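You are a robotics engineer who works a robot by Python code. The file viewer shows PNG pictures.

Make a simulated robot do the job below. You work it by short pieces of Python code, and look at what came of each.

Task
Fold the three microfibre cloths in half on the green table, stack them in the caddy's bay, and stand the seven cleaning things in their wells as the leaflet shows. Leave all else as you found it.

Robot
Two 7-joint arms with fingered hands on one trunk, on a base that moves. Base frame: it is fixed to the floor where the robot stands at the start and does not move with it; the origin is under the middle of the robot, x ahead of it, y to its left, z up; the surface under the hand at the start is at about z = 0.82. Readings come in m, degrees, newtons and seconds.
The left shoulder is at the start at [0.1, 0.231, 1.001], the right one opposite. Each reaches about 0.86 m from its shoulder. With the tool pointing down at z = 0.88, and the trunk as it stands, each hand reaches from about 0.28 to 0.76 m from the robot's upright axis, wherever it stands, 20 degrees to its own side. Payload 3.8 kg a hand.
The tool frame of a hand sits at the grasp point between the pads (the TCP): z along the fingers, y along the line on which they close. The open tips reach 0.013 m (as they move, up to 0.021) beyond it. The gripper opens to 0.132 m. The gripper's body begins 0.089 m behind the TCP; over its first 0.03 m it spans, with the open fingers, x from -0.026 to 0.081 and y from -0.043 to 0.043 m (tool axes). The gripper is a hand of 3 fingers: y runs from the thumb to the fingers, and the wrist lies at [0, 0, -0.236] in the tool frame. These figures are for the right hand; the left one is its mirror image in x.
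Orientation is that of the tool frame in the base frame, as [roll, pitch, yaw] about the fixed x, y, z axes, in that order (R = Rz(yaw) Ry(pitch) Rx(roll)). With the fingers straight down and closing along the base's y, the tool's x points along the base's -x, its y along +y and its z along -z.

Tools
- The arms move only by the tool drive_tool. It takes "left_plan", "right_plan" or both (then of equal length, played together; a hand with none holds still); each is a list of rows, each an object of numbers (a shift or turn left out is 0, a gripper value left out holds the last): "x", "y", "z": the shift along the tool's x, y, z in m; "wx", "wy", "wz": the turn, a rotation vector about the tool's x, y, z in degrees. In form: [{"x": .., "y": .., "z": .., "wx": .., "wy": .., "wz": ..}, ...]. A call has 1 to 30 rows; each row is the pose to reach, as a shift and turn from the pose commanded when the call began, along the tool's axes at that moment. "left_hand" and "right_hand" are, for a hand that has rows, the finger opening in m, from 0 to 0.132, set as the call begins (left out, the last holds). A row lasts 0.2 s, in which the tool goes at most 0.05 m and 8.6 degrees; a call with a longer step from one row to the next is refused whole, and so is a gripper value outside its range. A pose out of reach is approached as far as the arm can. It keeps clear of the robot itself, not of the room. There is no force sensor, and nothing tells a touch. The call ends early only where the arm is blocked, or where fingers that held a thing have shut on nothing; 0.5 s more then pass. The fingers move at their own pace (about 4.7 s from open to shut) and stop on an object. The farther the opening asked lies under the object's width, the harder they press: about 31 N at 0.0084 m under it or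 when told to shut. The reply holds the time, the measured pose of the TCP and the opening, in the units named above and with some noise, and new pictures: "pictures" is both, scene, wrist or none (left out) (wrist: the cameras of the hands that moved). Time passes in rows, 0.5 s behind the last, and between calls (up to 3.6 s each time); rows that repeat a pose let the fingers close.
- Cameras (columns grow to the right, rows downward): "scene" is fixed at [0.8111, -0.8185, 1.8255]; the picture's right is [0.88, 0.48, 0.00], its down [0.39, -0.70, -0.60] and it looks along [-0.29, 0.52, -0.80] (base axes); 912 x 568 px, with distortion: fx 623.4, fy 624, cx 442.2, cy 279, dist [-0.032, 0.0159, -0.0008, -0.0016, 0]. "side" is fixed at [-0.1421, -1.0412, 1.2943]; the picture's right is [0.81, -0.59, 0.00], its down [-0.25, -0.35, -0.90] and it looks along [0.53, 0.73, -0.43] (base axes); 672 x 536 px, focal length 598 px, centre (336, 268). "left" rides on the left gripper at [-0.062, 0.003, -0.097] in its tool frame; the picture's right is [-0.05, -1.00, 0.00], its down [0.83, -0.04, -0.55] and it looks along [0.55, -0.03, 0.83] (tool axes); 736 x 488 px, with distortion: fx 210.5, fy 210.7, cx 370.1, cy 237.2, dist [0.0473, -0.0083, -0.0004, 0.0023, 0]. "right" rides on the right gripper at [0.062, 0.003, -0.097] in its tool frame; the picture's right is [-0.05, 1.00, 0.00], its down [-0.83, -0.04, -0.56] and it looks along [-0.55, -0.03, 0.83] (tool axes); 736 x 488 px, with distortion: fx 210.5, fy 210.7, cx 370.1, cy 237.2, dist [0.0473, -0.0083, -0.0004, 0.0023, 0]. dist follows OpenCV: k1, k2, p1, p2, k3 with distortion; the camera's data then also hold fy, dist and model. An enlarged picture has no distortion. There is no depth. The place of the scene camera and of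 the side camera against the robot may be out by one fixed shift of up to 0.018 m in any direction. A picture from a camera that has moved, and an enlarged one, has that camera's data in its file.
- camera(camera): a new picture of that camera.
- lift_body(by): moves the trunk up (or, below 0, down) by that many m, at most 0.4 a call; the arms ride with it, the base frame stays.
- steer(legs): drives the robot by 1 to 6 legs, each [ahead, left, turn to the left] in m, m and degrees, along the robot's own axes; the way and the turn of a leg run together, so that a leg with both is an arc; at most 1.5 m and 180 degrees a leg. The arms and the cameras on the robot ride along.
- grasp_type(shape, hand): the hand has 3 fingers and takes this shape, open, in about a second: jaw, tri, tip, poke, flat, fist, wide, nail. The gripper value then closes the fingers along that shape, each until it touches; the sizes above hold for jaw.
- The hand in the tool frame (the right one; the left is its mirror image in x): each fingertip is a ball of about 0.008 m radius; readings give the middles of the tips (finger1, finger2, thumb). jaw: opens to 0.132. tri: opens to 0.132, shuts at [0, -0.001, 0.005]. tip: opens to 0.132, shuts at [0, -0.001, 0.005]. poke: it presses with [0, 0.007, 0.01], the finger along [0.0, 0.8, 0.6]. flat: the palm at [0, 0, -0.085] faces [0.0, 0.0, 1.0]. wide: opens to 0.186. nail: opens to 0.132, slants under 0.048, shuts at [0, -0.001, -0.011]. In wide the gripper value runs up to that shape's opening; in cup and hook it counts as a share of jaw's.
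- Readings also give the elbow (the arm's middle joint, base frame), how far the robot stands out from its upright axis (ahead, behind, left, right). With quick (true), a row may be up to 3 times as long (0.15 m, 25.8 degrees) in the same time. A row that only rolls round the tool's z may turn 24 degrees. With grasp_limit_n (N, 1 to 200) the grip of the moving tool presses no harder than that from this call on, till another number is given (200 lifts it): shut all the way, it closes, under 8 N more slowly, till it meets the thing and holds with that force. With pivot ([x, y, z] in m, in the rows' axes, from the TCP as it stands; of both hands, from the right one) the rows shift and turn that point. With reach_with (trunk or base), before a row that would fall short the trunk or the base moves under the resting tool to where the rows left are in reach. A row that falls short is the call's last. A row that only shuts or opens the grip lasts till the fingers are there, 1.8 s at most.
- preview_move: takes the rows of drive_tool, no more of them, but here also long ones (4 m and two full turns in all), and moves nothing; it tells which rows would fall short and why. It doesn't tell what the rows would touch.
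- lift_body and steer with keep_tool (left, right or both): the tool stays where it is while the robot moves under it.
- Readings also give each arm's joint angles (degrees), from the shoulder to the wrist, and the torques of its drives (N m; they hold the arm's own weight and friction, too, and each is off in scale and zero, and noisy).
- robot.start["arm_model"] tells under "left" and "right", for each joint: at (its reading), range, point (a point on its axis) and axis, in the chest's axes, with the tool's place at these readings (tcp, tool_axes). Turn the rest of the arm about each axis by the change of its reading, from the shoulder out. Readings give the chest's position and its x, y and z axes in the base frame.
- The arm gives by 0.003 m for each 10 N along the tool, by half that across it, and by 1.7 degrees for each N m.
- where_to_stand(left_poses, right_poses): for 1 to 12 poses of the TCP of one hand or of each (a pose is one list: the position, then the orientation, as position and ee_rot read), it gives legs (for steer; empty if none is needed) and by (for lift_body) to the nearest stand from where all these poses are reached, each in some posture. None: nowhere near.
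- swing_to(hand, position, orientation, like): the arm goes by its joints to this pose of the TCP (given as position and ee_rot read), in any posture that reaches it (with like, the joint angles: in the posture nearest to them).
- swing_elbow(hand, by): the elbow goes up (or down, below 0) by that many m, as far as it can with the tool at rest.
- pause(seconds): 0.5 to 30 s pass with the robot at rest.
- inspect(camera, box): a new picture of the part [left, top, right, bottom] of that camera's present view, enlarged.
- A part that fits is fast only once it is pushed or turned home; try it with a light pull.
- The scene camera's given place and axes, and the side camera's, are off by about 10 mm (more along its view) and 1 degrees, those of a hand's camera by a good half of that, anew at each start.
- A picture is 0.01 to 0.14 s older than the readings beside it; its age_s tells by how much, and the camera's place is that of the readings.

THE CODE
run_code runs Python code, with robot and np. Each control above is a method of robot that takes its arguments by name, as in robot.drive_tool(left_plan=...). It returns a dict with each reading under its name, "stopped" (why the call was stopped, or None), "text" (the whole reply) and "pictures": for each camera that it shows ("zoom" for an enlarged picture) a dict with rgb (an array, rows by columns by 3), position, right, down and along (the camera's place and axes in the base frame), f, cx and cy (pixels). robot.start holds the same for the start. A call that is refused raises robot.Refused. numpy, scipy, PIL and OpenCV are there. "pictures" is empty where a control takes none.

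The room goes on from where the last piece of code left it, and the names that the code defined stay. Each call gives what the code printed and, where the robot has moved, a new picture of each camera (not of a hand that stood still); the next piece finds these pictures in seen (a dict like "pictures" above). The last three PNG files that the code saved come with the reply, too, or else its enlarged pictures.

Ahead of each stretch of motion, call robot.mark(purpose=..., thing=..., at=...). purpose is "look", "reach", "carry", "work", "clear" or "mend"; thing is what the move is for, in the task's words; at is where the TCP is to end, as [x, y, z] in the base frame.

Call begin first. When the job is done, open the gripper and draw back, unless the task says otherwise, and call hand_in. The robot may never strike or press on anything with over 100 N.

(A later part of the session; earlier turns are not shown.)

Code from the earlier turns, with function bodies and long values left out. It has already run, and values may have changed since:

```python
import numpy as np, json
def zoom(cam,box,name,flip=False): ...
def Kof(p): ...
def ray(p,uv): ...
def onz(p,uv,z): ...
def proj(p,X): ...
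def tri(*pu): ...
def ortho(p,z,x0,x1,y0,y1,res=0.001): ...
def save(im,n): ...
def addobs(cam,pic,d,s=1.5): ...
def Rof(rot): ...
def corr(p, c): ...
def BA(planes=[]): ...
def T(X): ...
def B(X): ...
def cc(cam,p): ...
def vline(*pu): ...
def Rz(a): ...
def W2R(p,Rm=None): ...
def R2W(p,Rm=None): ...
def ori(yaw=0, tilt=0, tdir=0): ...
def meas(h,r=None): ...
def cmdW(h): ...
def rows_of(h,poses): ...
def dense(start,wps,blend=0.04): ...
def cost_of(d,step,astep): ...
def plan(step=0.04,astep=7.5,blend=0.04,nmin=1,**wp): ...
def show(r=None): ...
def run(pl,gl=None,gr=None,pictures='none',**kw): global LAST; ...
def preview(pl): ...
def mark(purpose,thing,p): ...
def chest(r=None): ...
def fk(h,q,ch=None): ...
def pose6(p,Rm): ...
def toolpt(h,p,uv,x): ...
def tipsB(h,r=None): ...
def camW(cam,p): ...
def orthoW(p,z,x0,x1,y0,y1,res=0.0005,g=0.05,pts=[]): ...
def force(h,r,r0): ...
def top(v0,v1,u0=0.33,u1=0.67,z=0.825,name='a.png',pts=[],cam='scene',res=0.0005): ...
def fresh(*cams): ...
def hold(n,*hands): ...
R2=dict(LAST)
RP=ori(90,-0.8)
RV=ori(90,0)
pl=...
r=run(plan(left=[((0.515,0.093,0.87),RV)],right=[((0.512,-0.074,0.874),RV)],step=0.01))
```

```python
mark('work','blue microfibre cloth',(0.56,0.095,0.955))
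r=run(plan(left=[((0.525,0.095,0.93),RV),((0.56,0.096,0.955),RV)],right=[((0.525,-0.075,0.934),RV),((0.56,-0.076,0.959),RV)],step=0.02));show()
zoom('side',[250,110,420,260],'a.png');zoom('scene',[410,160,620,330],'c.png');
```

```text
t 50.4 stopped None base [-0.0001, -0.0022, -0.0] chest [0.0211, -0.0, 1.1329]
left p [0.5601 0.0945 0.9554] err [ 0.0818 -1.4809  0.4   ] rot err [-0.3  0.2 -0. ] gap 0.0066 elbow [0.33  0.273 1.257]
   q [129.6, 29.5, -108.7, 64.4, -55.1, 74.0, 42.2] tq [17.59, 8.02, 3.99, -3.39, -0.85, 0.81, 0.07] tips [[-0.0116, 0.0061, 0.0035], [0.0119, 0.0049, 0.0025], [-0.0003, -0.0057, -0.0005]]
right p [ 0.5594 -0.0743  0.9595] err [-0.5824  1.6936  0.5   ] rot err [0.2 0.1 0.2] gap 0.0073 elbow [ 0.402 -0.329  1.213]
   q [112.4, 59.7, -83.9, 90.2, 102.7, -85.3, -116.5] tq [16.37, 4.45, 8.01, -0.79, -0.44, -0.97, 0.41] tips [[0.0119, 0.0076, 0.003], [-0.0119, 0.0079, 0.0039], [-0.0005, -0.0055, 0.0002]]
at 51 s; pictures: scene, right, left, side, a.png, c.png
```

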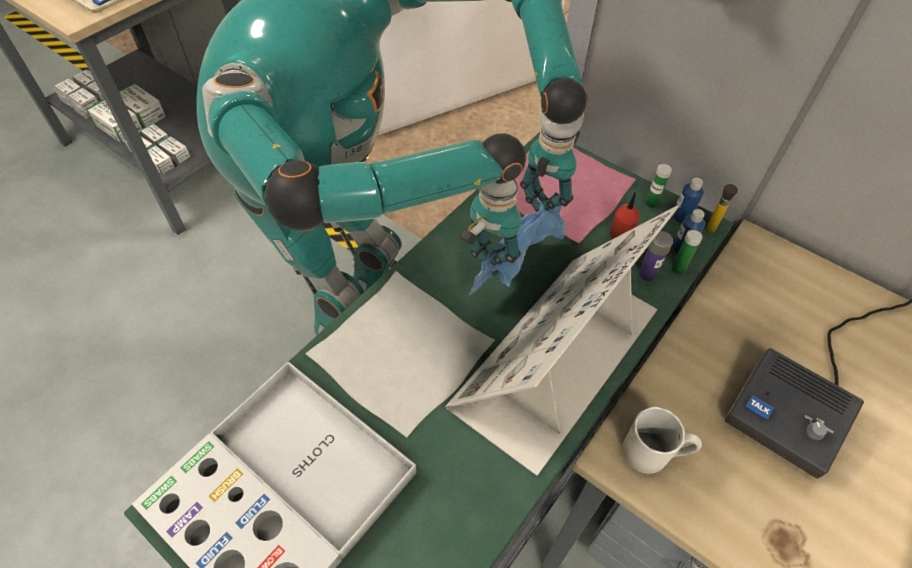

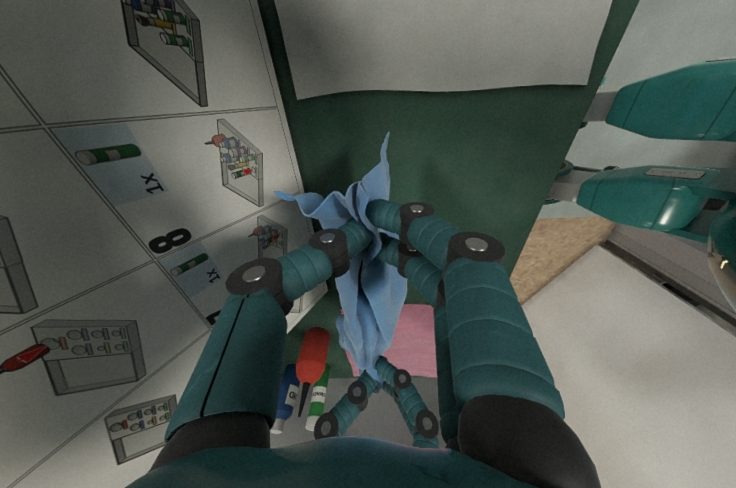

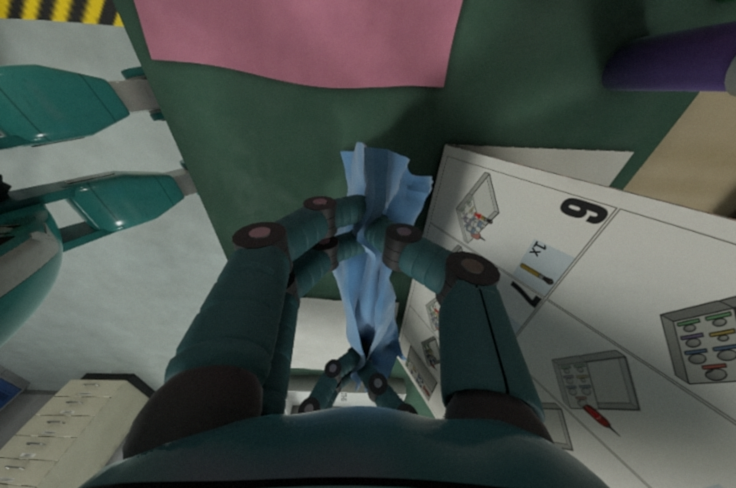

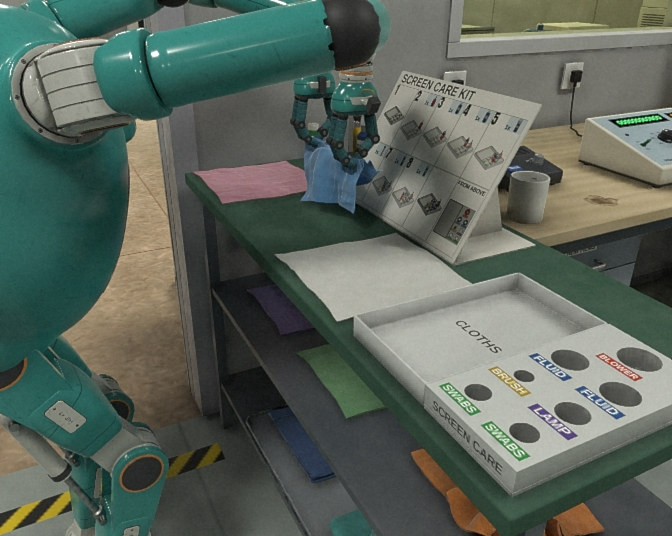

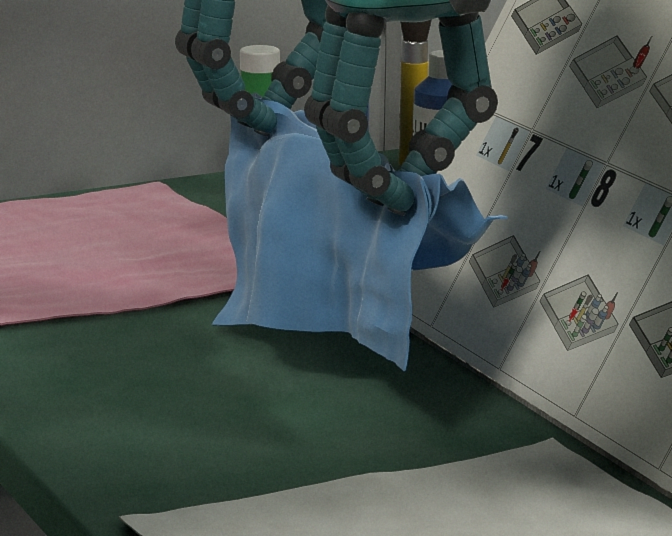

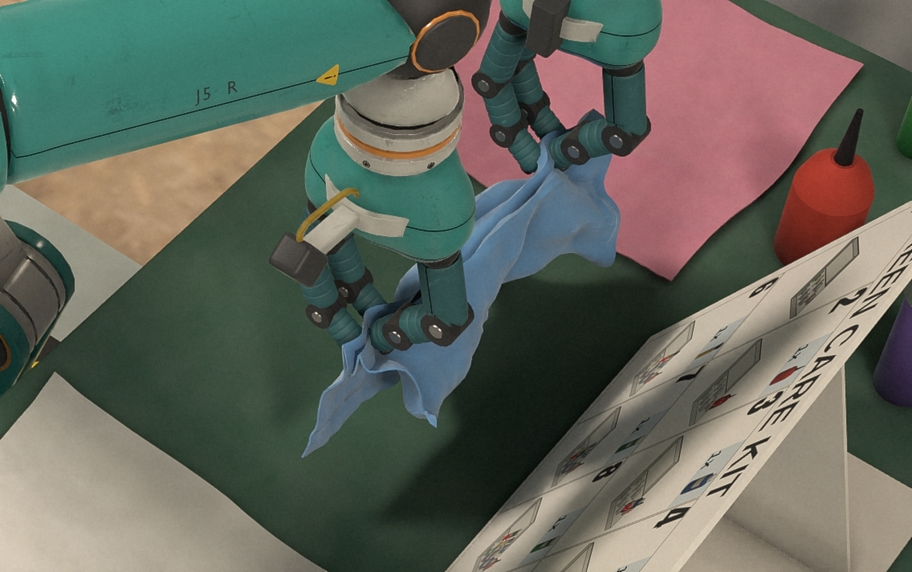

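```python
zoom('right',[250,120,450,400],'a.png');zoom('left',[290,120,470,400],'b.png');zoom('scene',[460,195,580,305],'c.png');
```

```text
at 51 s; pictures: a.png, b.png, c.png
```

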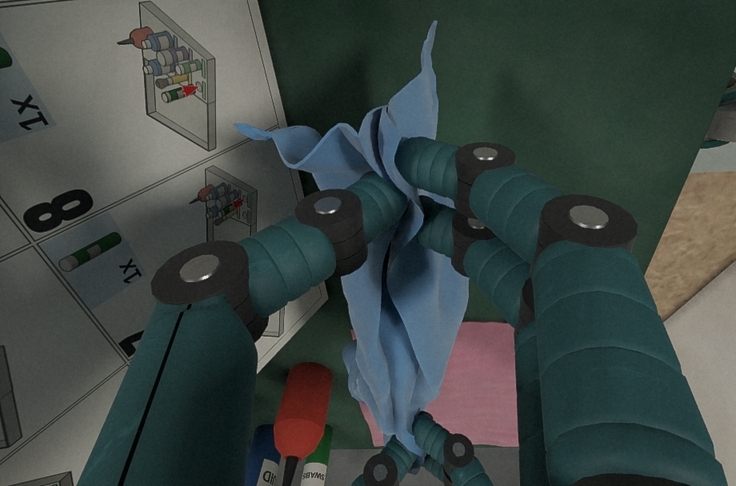

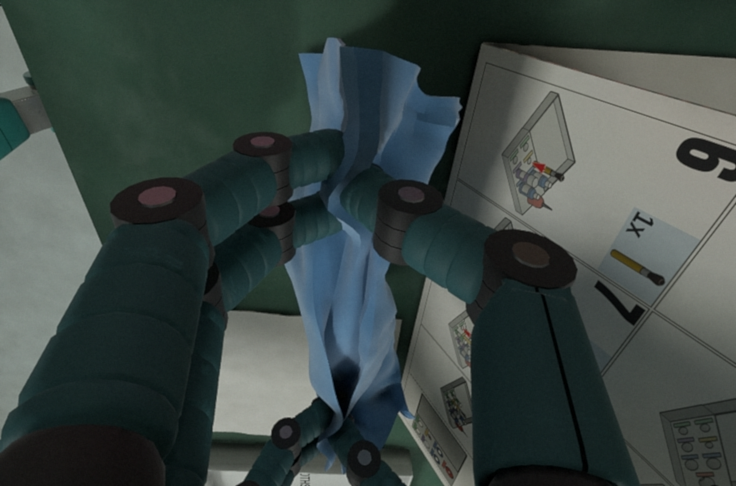

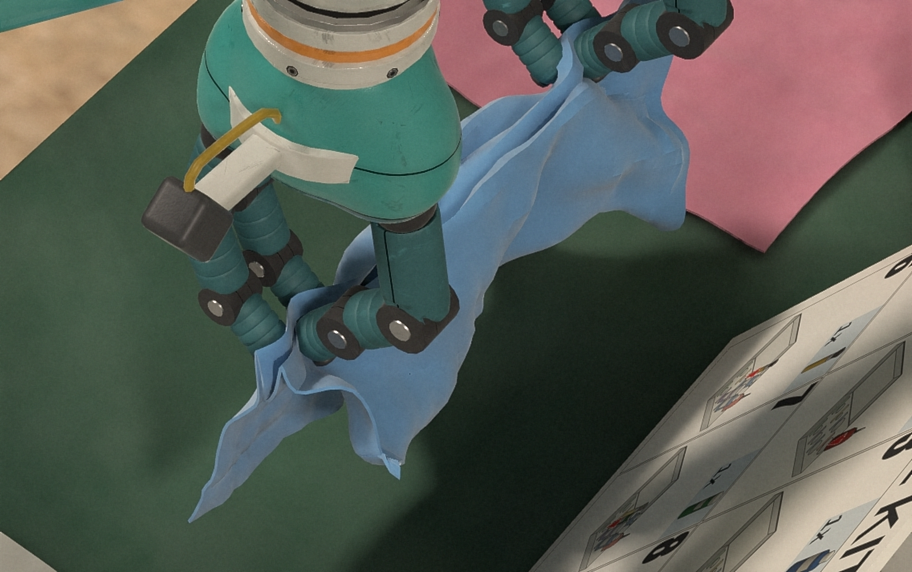

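```python
mark('work','blue microfibre cloth',(0.44,0.093,0.843))
pl=plan(left=[((0.55,0.094,0.912),ori(90,8)),((0.485,0.093,0.858),ori(90,28)),((0.44,0.093,0.843),ori(90,35))],
        right=[((0.55,-0.074,0.916),ori(90,8)),((0.485,-0.074,0.862),ori(90,28)),((0.44,-0.074,0.847),ori(90,35))],step=0.016,astep=6)
print(preview({h:v[::2] for h,v in pl.items()})['text'][:200])
r=run(pl);show()
zoom('side',[220,150,400,270],'a.png');zoom('scene',[400,190,580,330],'c.png');
```

```text
every row is in reach
left fingertips at the last pose, as now bent (base frame): [[0.449, 0.03, 0.837], [0.445, 0.006, 0.838], [0.455, 0.017, 0.847]]
right fingertips at the last pose, as now bent (b
t 54.2 stopped None base [-0.0001, -0.0022, -0.0] chest [0.0212, -0.0001, 1.1326]
left p [0.4403 0.0921 0.8434] err [ 0.2768 -0.9013  0.4   ] rot err [ 0.1 -0.  -0.2] gap 0.0059 elbow [0.323 0.276 1.272]
   q [133.4, 30.1, -124.9, 125.5, -134.5, 56.4, 134.0] tq [13.55, 5.18, 3.61, -0.43, 0.13, 0.79, 0.01] tips [[-0.012, 0.0053, 0.0029], [0.0119, 0.0049, 0.0025], [0.0001, -0.0059, 0.0]]
right p [ 0.4403 -0.0736  0.8472] err [0.29   0.4324 0.2   ] rot err [0.1 0.  0. ] gap 0.0069 elbow [ 0.41  -0.331  1.153]
   q [102.2, 56.8, -99.4, 140.2, 41.1, -88.2, -55.9] tq [12.3, 3.73, 6.47, 1.7, -0.08, -0.82, 0.37] tips [[0.0119, 0.0076, 0.003], [-0.0119, 0.0079, 0.0039], [-0.0005, -0.0055, 0.0002]]
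at 54 s; pictures: scene, right, left, side, a.png, c.png
```

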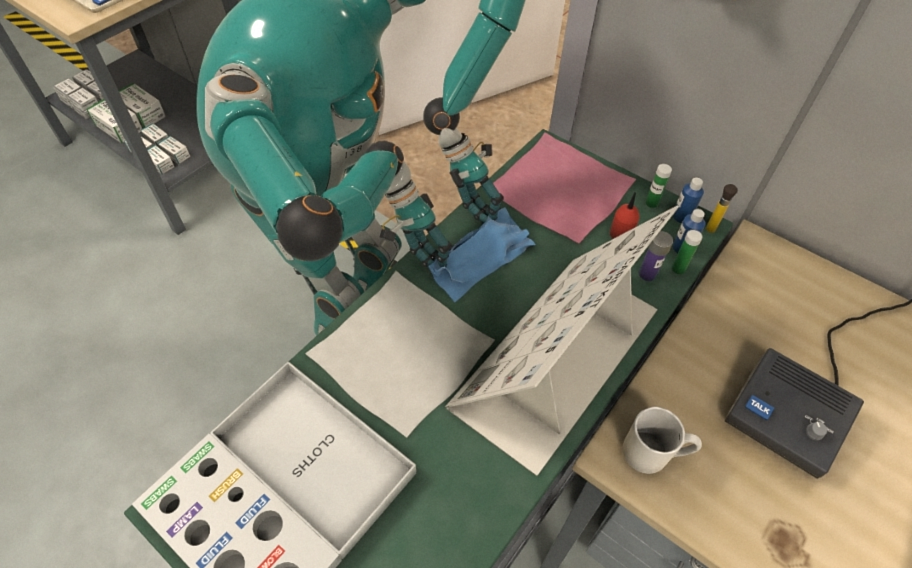

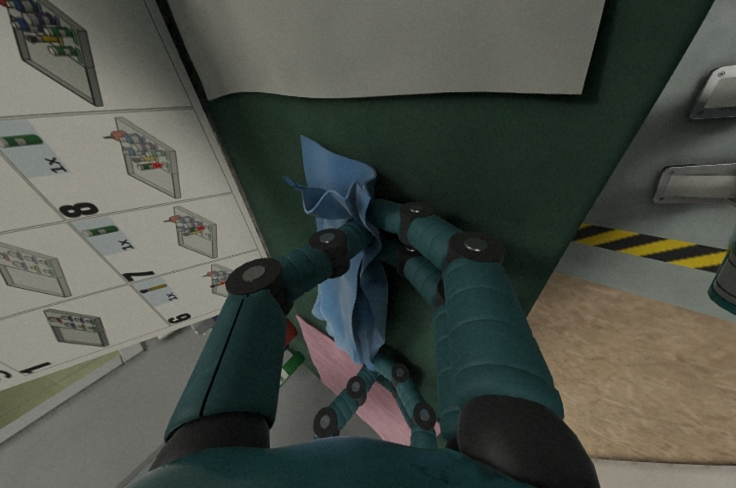

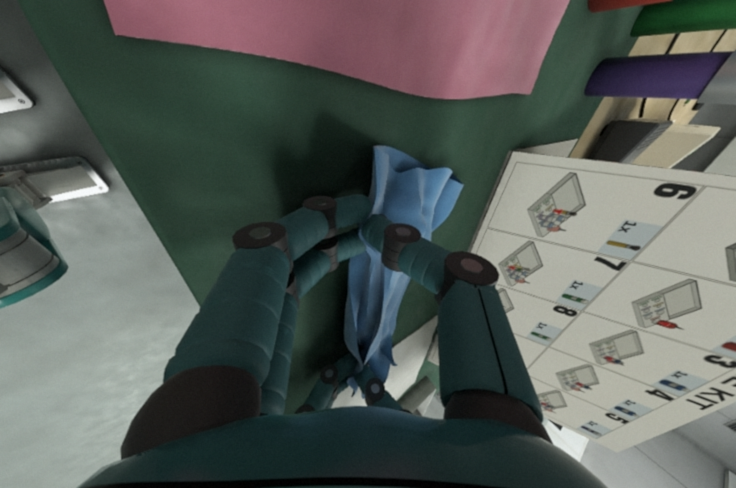

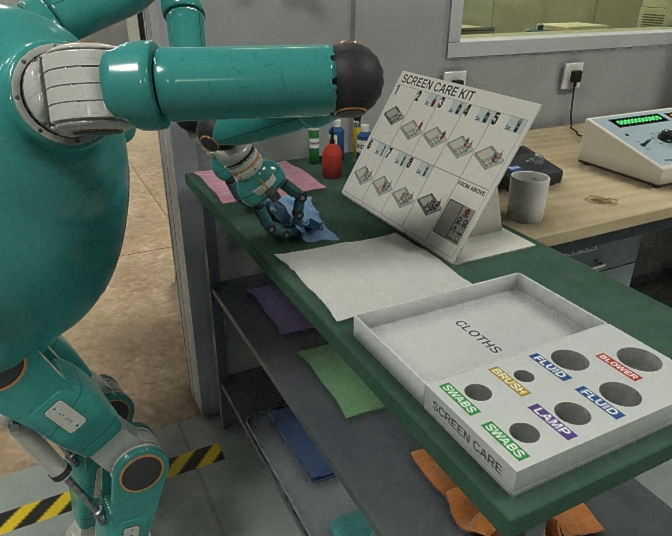

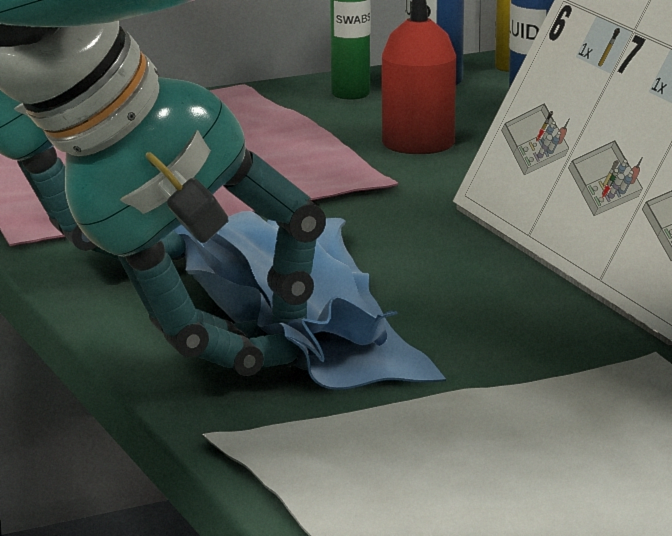

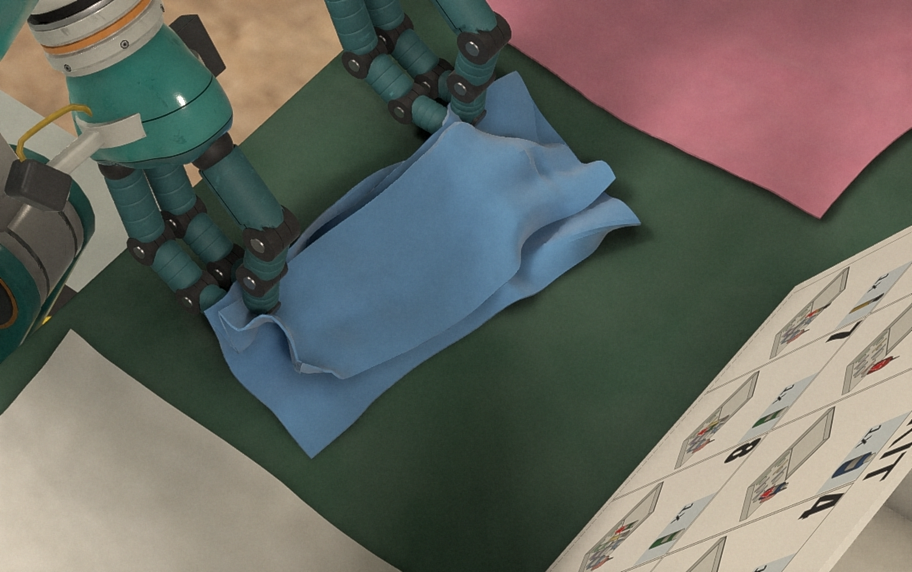

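```python
mark('clear','blue microfibre cloth',(0.43,0.11,0.92))
R35=ori(90,35)
pl={'left':[(np.array([0.44-0.0008*i,0.093,0.843+0.0017*(i+1)]),R35) for i in range(6)],'right':[(np.array([0.44-0.0008*i,-0.074,0.847+0.0017*(i+1)]),R35) for i in range(6)]}
r=run(pl,gl=0.04,gr=0.04)
r=run(plan(left=[((0.425,0.093,0.88),ori(90,28)),((0.42,0.10,0.92),ori(90,15))],right=[((0.425,-0.074,0.884),ori(90,28)),((0.42,-0.08,0.924),ori(90,15))],step=0.02));show()
zoom('side',[220,170,380,270],'a.png');top(-0.18,0.2,name='b.png');zoom('scene',[400,190,580,330],'c.png');
```

```text
t 57.4 stopped None base [-0.0001, -0.0022, -0.0] chest [0.0212, -0.0, 1.1324]
left p [0.4201 0.1001 0.9204] err [0.1373 0.12   0.4   ] rot err [-0.  -0.   0.1] gap 0.0419 elbow [0.277 0.314 1.341]
   q [145.0, 41.0, -120.7, 119.5, -84.6, 45.5, 90.1] tq [13.1, 3.39, 5.1, -2.19, -0.23, 0.12, 0.02] tips [[-0.0122, 0.0291, 0.0055], [0.0121, 0.028, 0.0045], [0.0, -0.0293, 0.0042]]
right p [ 0.4194 -0.0798  0.9241] err [-0.5631  0.2302  0.1   ] rot err [ 0.1 -0.1  0.1] gap 0.0419 elbow [ 0.382 -0.37   1.222]
   q [113.0, 68.1, -87.5, 135.9, 80.9, -79.0, -76.2] tq [13.35, 1.59, 7.92, 0.3, -0.23, -0.19, 0.41] tips [[0.0114, 0.0282, 0.0056], [-0.0119, 0.0283, 0.0057], [-0.0004, -0.0303, 0.0038]]
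at 57 s; pictures: scene, right, left, side, a.png, b.png, c.png
```

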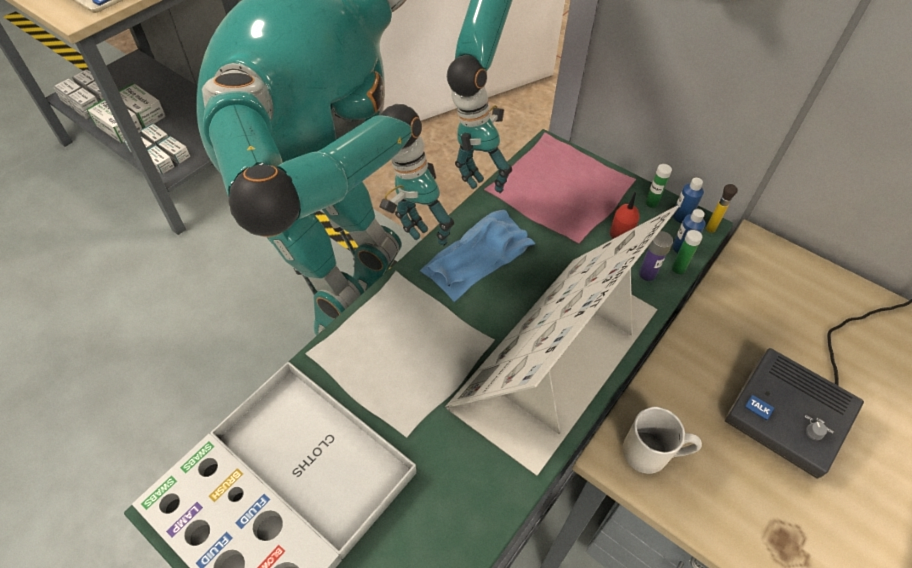

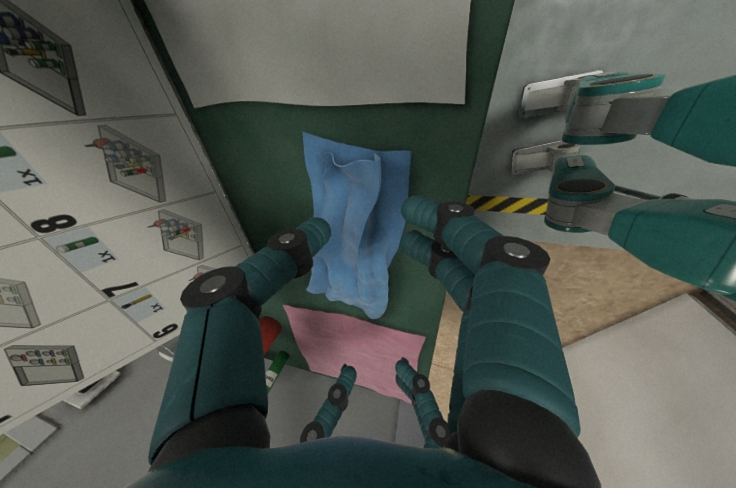

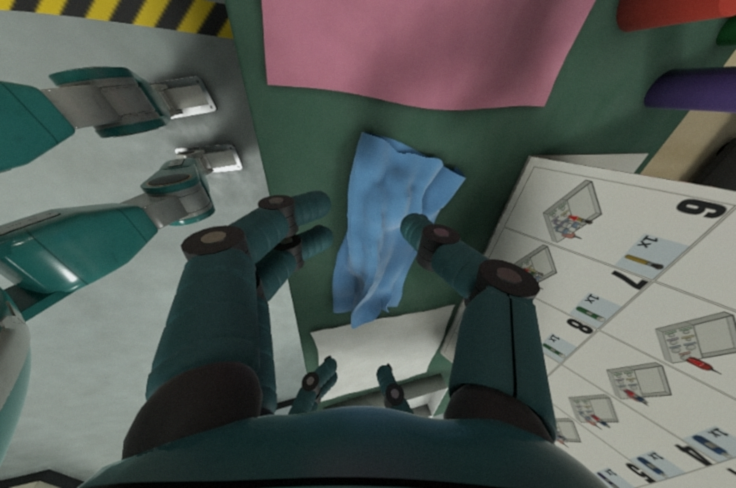

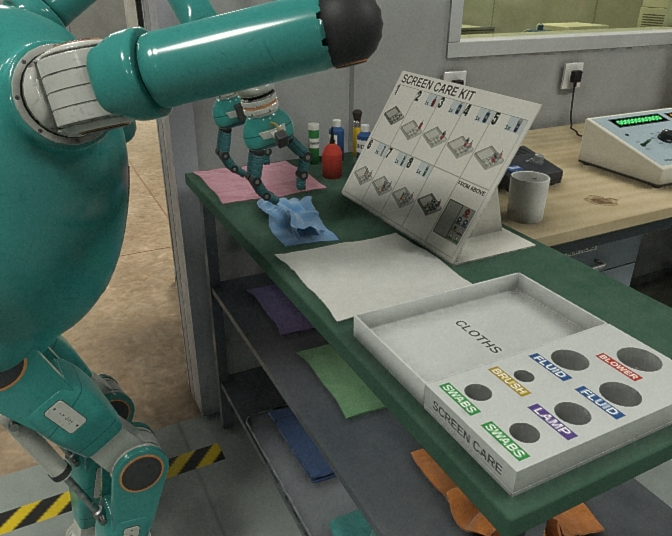

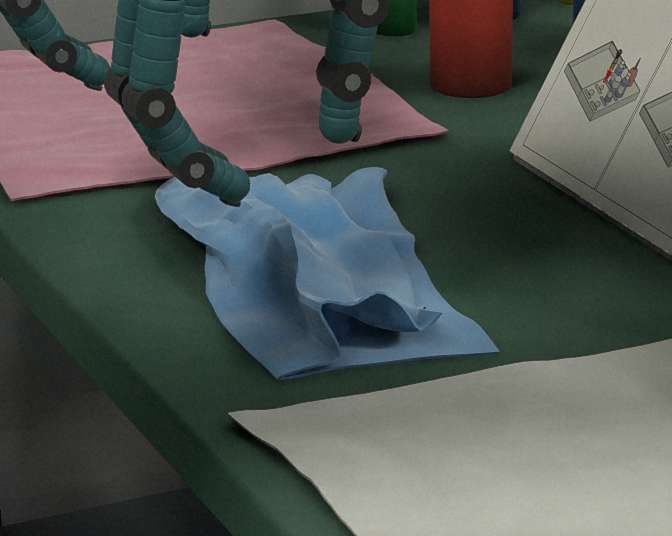

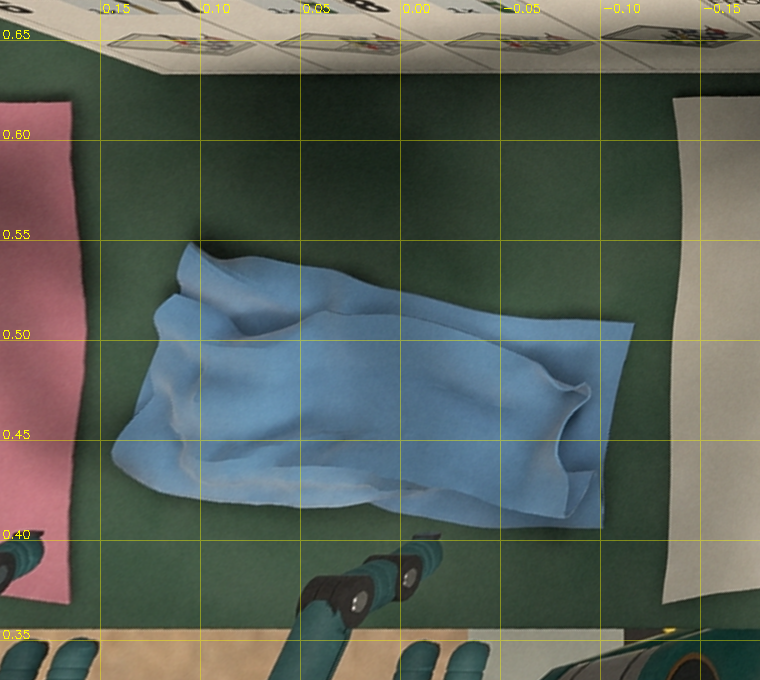

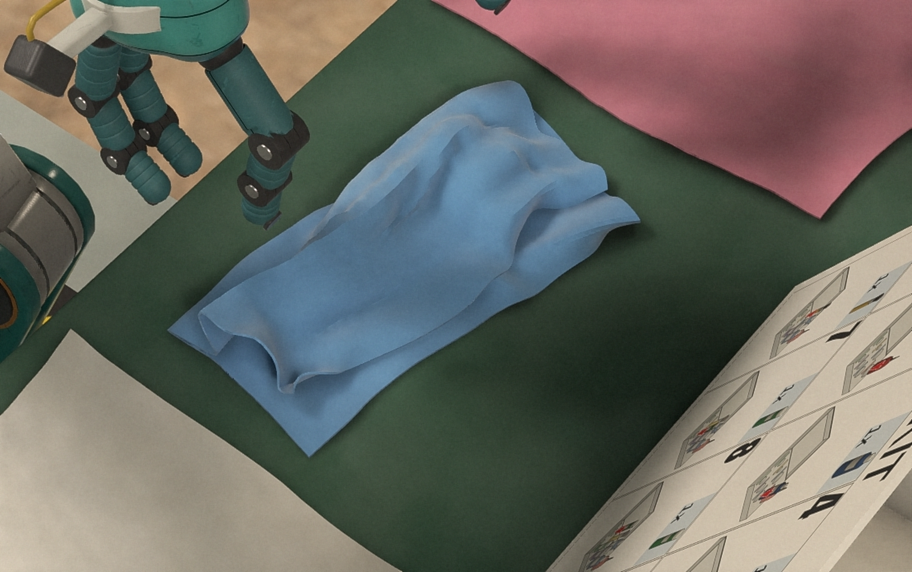

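```python
za=zoom('right',[285,115,425,330],'a.png');zb=zoom('left',[315,115,480,335],'b.png');zc=zoom('side',[250,185,345,255],'c.png')
```

```text
at 57 s; pictures: a.png, b.png, c.png
```

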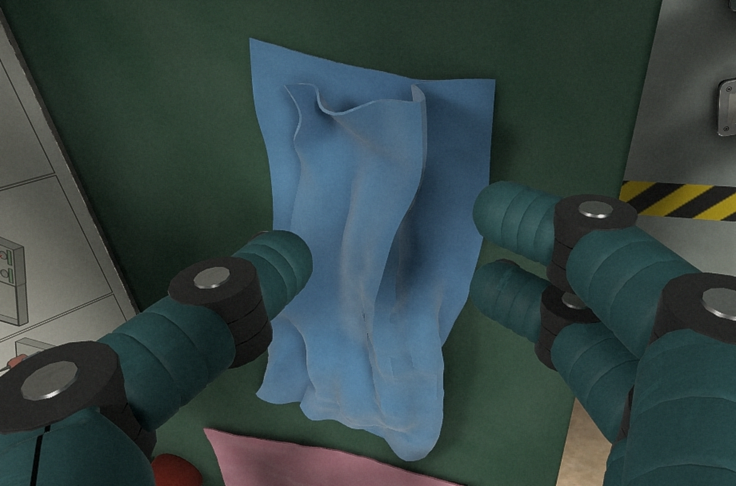

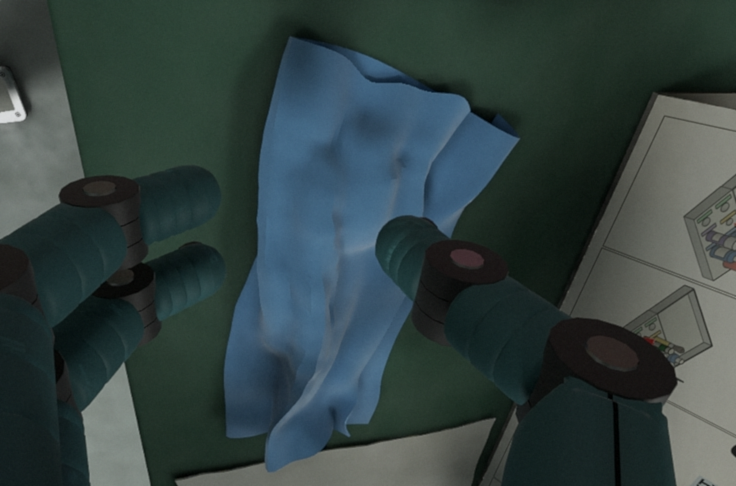

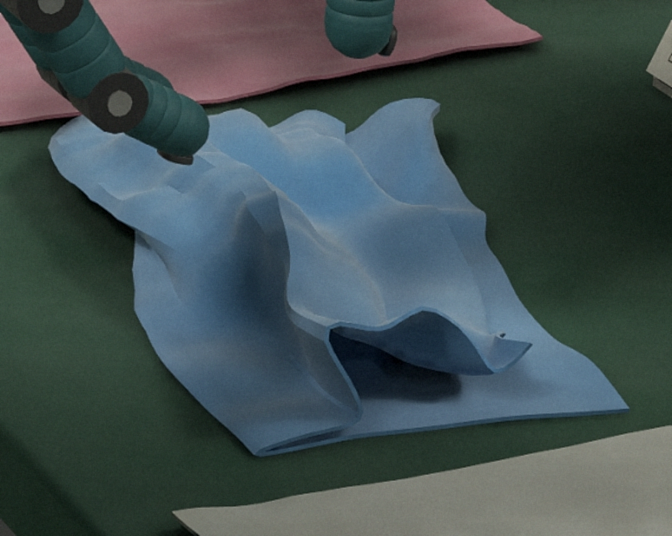

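```python
top(0.12,0.47,name='a.png')
pl=plan(left=[((0.48,0.31,0.91),RP)],right=[((0.48,0.14,0.914),RP)],step=0.04)
full=plan(left=[((0.48,0.31,0.91),RP),((0.4935,0.37,0.83),RP),((0.52,0.37,0.955),RV),((0.41,0.37,0.845),R35)],right=[((0.48,0.14,0.914),RP),((0.4935,0.205,0.83),RP),((0.52,0.205,0.955),RV),((0.41,0.205,0.845),R35)])
print(preview(full)['text'][:300])
mark('reach','pink microfibre cloth',(0.4935,0.37,0.83))
r=run(pl,gl=0.045,gr=0.045);show()
```

```text
every row is in reach
left fingertips at the last pose, as now bent (base frame): [[0.448, 0.311, 0.824], [0.445, 0.287, 0.825], [0.492, 0.291, 0.859]]
right fingertips at the last pose, as now bent (base frame): [[0.417, 0.125, 0.825], [0.421, 0.148, 0.825], [0.465, 0.128, 0.859]]
t 59.5 stopped None base [-0.0001, -0.0022, -0.0] chest [0.0211, -0.0, 1.1327]
left p [0.4804 0.3105 0.9104] err [0.3559 0.4736 0.4   ] rot err [-0.2 -0.2  0.2] gap 0.0455 elbow [0.246 0.442 1.276]
   q [130.0, 62.8, -121.4, 94.9, -63.3, 62.1, 34.4] tq [15.35, 1.81, 5.78, -1.45, -0.14, -0.01, 0.01] tips [[-0.0115, 0.0306, 0.0052], [0.0123, 0.0298, 0.005], [0.0005, -0.0309, 0.0045]]
right p [0.4797 0.1402 0.914 ] err [-0.2695  0.2344  0.    ] rot err [0.2 0.2 0.1] gap 0.0455 elbow [ 0.419 -0.151  1.178]
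   q [114.0, 27.1, -82.4, 77.1, 99.0, -83.8, -96.9] tq [18.92, 4.08, 8.25, 0.25, -0.04, -0.11, 0.43] tips [[0.0118, 0.0302, 0.005], [-0.0122, 0.0301, 0.0055], [-0.0004, -0.031, 0.0044]]
at 59 s; pictures: scene, right, left, side, a.png
```

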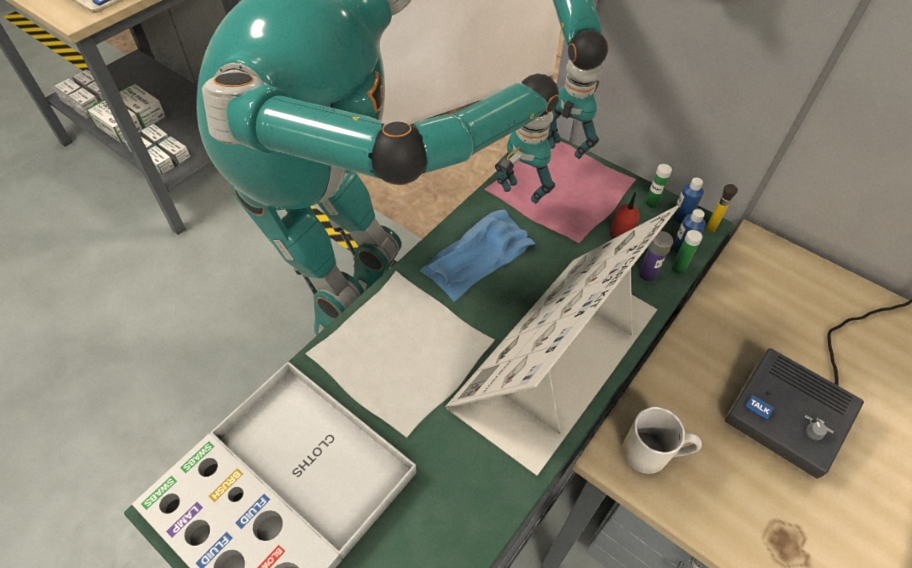

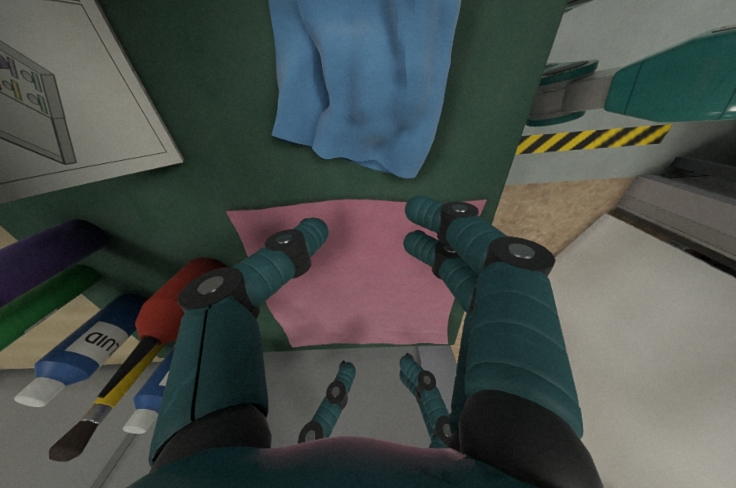

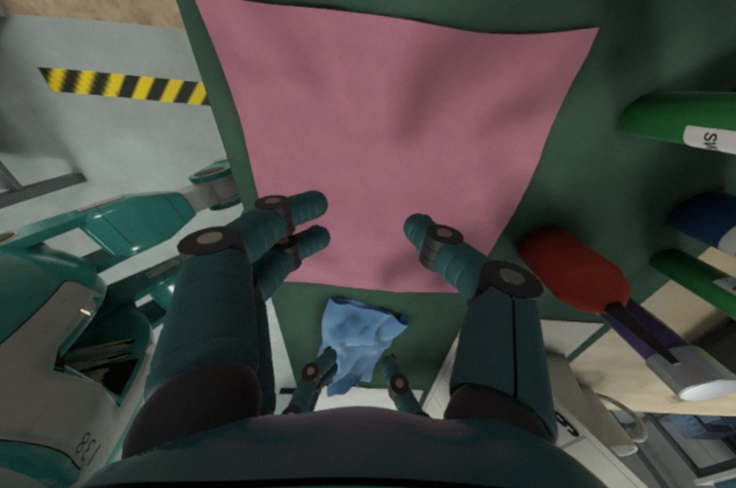

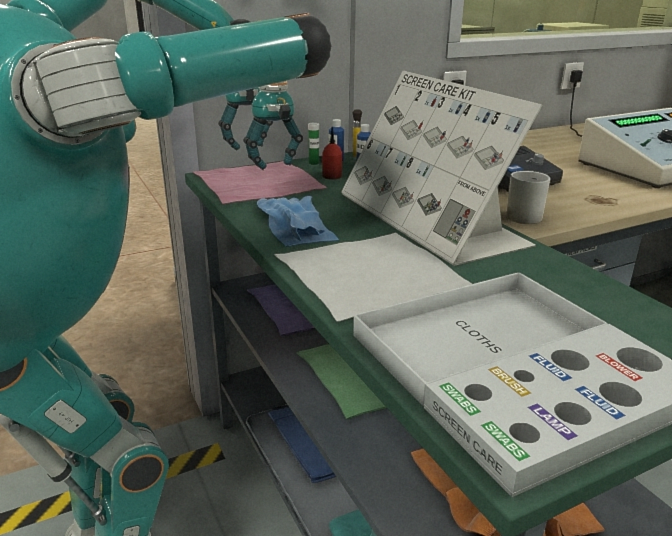

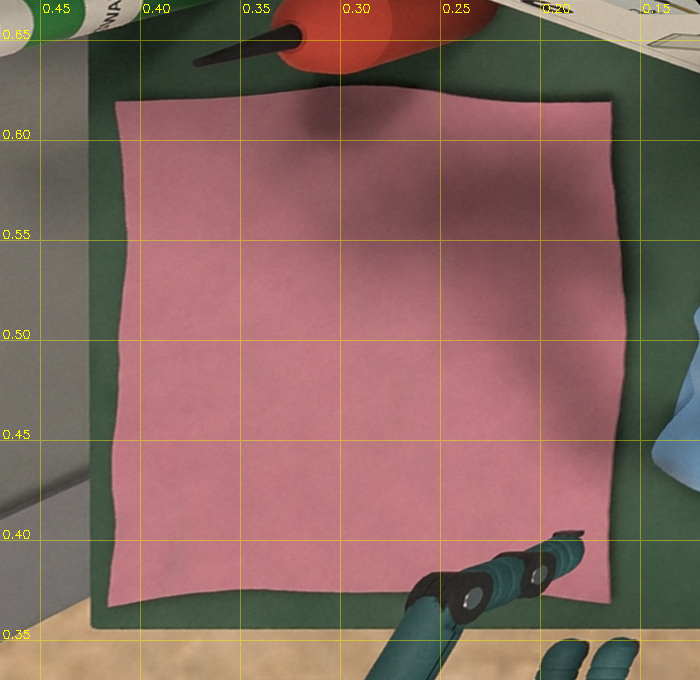

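```python
r=robot.swing_elbow(hand='left',by=0.055);LAST=r;show()
r=run(plan(left=[((0.492,0.365,0.875),RP),((0.4935,0.367,0.848),RP)],right=[((0.492,0.203,0.879),RP),((0.4935,0.205,0.852),RP)],step=0.02,blend=0.02));show();R2=dict(LAST)
```

```text
t 60.8 stopped None base [-0.0001, -0.0022, -0.0] chest [0.0212, 0.0003, 1.132]
left p [0.4804 0.3105 0.9103] err [0.3559 0.4736 0.3   ] rot err [-0.2 -0.3  0.2] gap 0.0455 elbow [0.257 0.381 1.329]
   q [144.1, 51.7, -146.5, 94.4, -42.0, 48.4, 21.8] tq [14.82, 1.07, 5.06, -3.3, -0.14, 0.15, 0.05] tips [[-0.0115, 0.0306, 0.0052], [0.0123, 0.0298, 0.005], [0.0005, -0.0309, 0.0045]]
right p [0.4788 0.1402 0.9141] err [-1.1735  0.1813  0.1   ] rot err [-0.   0.1  0.1] gap 0.0455 elbow [ 0.419 -0.152  1.181]
   q [114.9, 27.3, -83.5, 77.3, 99.9, -83.2, -96.8] tq [18.28, 3.96, 8.17, -0.24, 0.01, 0.02, 0.43] tips [[0.0118, 0.0302, 0.005], [-0.0122, 0.0301, 0.0055], [-0.0004, -0.031, 0.0044]]
t 62.6 stopped None base [-0.0001, -0.0022, -0.0] chest [0.0208, 0.0, 1.1335]
left p [0.4937 0.3673 0.8483] err [0.1667 0.3291 0.3   ] rot err [0.  0.  0.1] gap 0.0455 elbow [0.258 0.444 1.248]
   q [123.9, 60.9, -128.4, 86.5, -60.1, 54.7, 23.4] tq [15.89, 3.11, 5.24, -1.67, -0.04, 0.06, 0.03] tips [[-0.0115, 0.0306, 0.0052], [0.0123, 0.0298, 0.005], [0.0005, -0.0309, 0.0045]]
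right p [0.4935 0.2055 0.8521] err [0.0324 0.4928 0.1   ] rot err [0.1 0.  0.1] gap 0.0455 elbow [ 0.392 -0.071  1.136]
   q [111.3, 10.5, -85.7, 53.2, 97.5, -80.2, -105.2] tq [19.35, 4.18, 8.11, 0.04, 0.08, -0.06, 0.41] tips [[0.0118, 0.0302, 0.005], [-0.0122, 0.0301, 0.0055], [-0.0004, -0.031, 0.0044]]
at 63 s; pictures: scene, right, left, side
```

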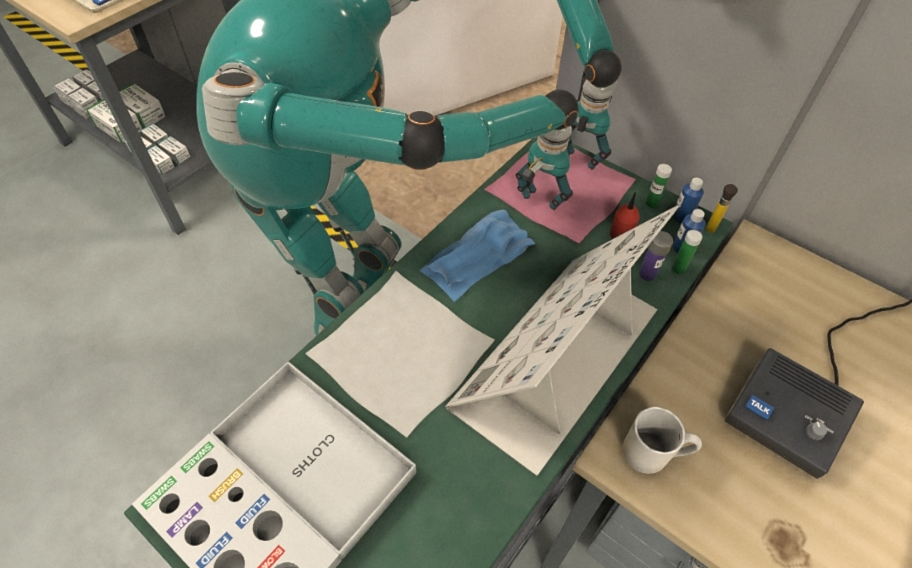

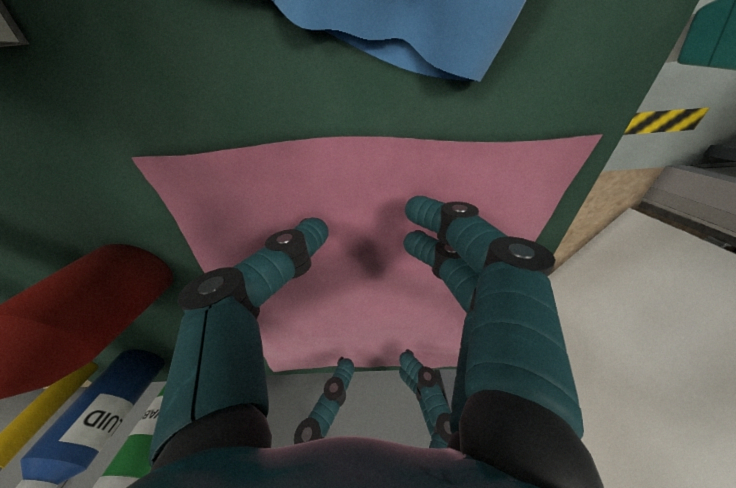

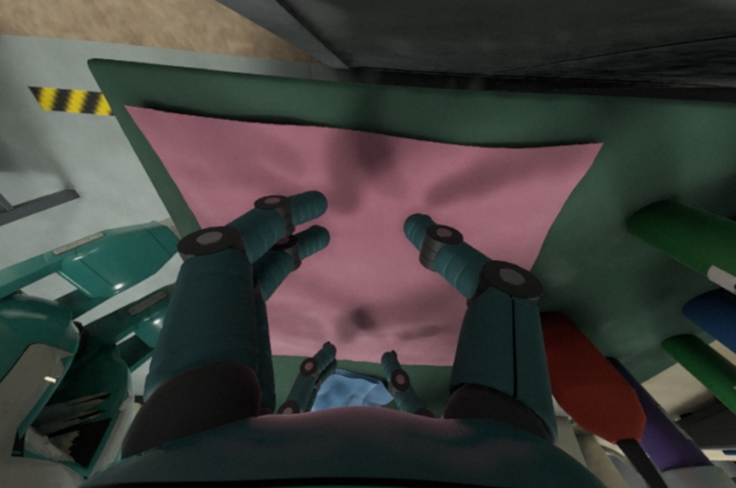

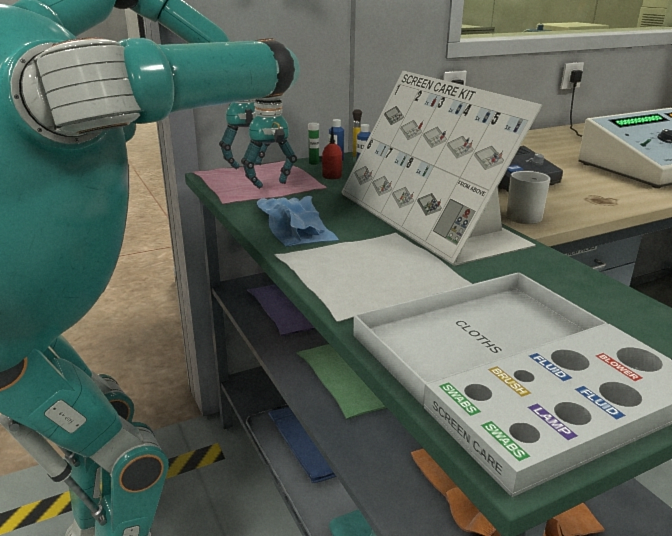

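```python
a=onz(camW('right',seen['right']),(602,134),0.826);b=onz(camW('right',seen['right']),(133,157),0.826);print('right',a,b,(a+b)/2)
c=onz(camW('left',seen['left']),(125,105),0.822);d=onz(camW('left',seen['left']),(603,143),0.822);print('left',c,d,(c+d)/2)
ur=(0.4935+(a+b)[0]/2)/2;ul=(0.4935+(c+d)[0]/2)/2
r=run(plan(left=[((ul,0.367,0.829),RP)],right=[((ur,0.205,0.833),RP)],step=0.007));show()
for h in('left','right'): print(force(h,r,R2))
```

```text
right [0.3685 0.1669 0.826 ] [0.6168 0.1655 0.826 ] [0.4926 0.1662 0.826 ]
left [0.366 0.417 0.822] [0.6182 0.4131 0.822 ] [0.4921 0.415  0.822 ]
t 64.0 stopped None base [-0.0001, -0.0022, -0.0] chest [0.0203, -0.0002, 1.132]
left p [0.4936 0.3669 0.8318] err [ 0.825 -0.082  2.8  ] rot err [ 0.  -0.4  0.1] gap 0.0452 elbow [0.26  0.448 1.233]
   q [120.9, 61.2, -125.6, 86.3, -63.3, 54.3, 25.0] tq [13.24, 2.05, 4.47, -0.52, 0.08, -0.05, 0.02] tips [[-0.0115, 0.0306, 0.0052], [0.0123, 0.0298, 0.005], [0.0005, -0.0309, 0.0045]]
right p [0.4935 0.2049 0.8371] err [ 0.4642 -0.1155  4.1   ] rot err [ 0.2 -0.4 -0. ] gap 0.0455 elbow [ 0.393 -0.071  1.126]
   q [110.2, 10.1, -86.1, 53.1, 96.3, -79.1, -105.0] tq [15.31, 2.89, 5.38, 0.91, 0.19, 0.25, 0.42] tips [[0.0118, 0.0302, 0.005], [-0.0122, 0.0301, 0.0055], [-0.0004, -0.031, 0.0044]]
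[0.1 1.3 5.7]
[0.4 0.1 8.8]
at 64 s; pictures: scene, right, left, side
```

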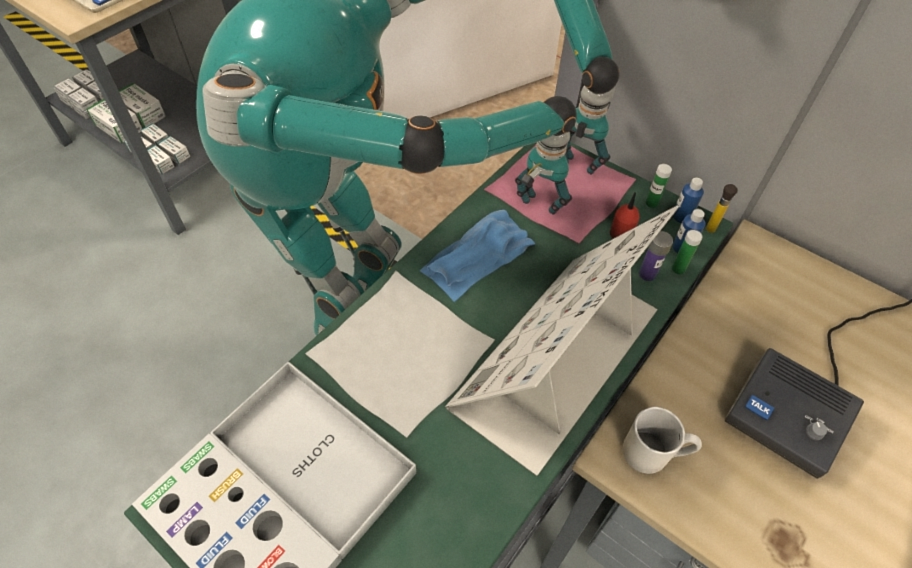

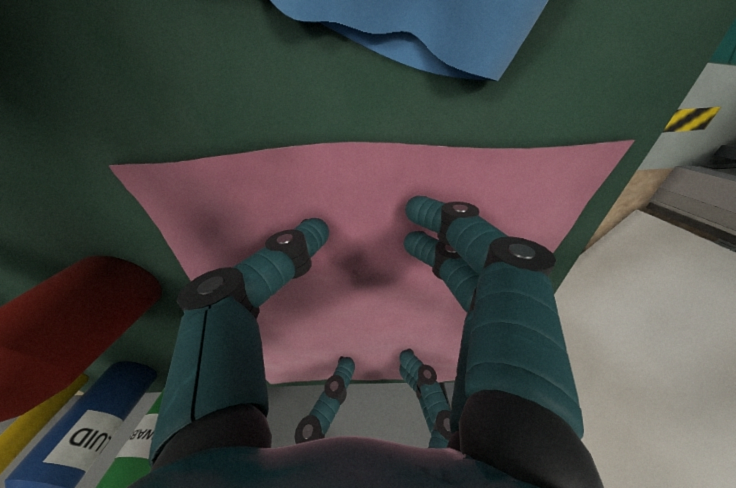

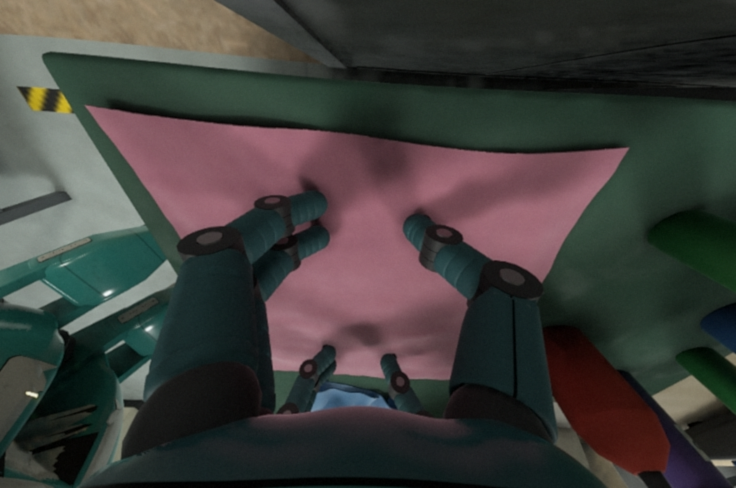

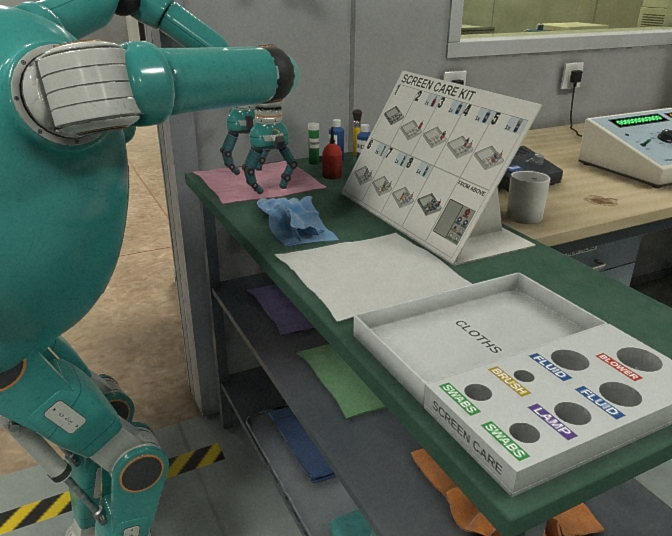

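```python
mark('work','pink microfibre cloth',(ul,0.367,0.828))
pl={'left':[(np.array([ul,0.367,0.8275-0.00005*i]),RP) for i in range(9)],'right':[(np.array([ur,0.205,0.8325-0.00005*i]),RP) for i in range(9)]}
r=run(pl,gl=0,gr=0);show()
fresh('left','right')
for cam,z in(('right',0.826),('left',0.822)):
    save(orthoW(camW(cam,seen[cam]),z,0.33,0.67,0.12,0.47),'a.png' if cam=='right' else 'b.png')
zoom('side',[185,130,335,220],'c.png');
```

```text
t 66.3 stopped None base [-0.0001, -0.0022, -0.0] chest [0.0205, -0.0002, 1.1318]
left p [0.4933 0.3654 0.8313] err [ 0.4694 -1.5631  4.2   ] rot err [-0.2 -0.3  0. ] gap 0.0122 elbow [0.261 0.448 1.232]
   q [120.8, 61.2, -125.5, 86.3, -63.1, 54.3, 24.9] tq [12.07, 2.93, 3.46, -1.46, -0.31, 0.22, -0.04] tips [[-0.0122, 0.008, 0.002], [0.012, 0.0042, 0.0028], [-0.0004, -0.0079, -0.0013]]
right p [0.4917 0.206  0.836 ] err [-1.3488  0.9949  3.9   ] rot err [ 0.4 -0.1  0.2] gap 0.0125 elbow [ 0.393 -0.071  1.125]
   q [110.1, 10.0, -86.0, 53.1, 96.4, -79.0, -105.2] tq [15.77, 4.16, 5.73, 0.25, -0.15, -0.56, 0.42] tips [[0.0125, 0.0038, 0.0004], [-0.0116, 0.0008, 0.0021], [0.0001, -0.0104, -0.001]]
at 66 s; pictures: scene, right, left, side, a.png, b.png, c.png
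```

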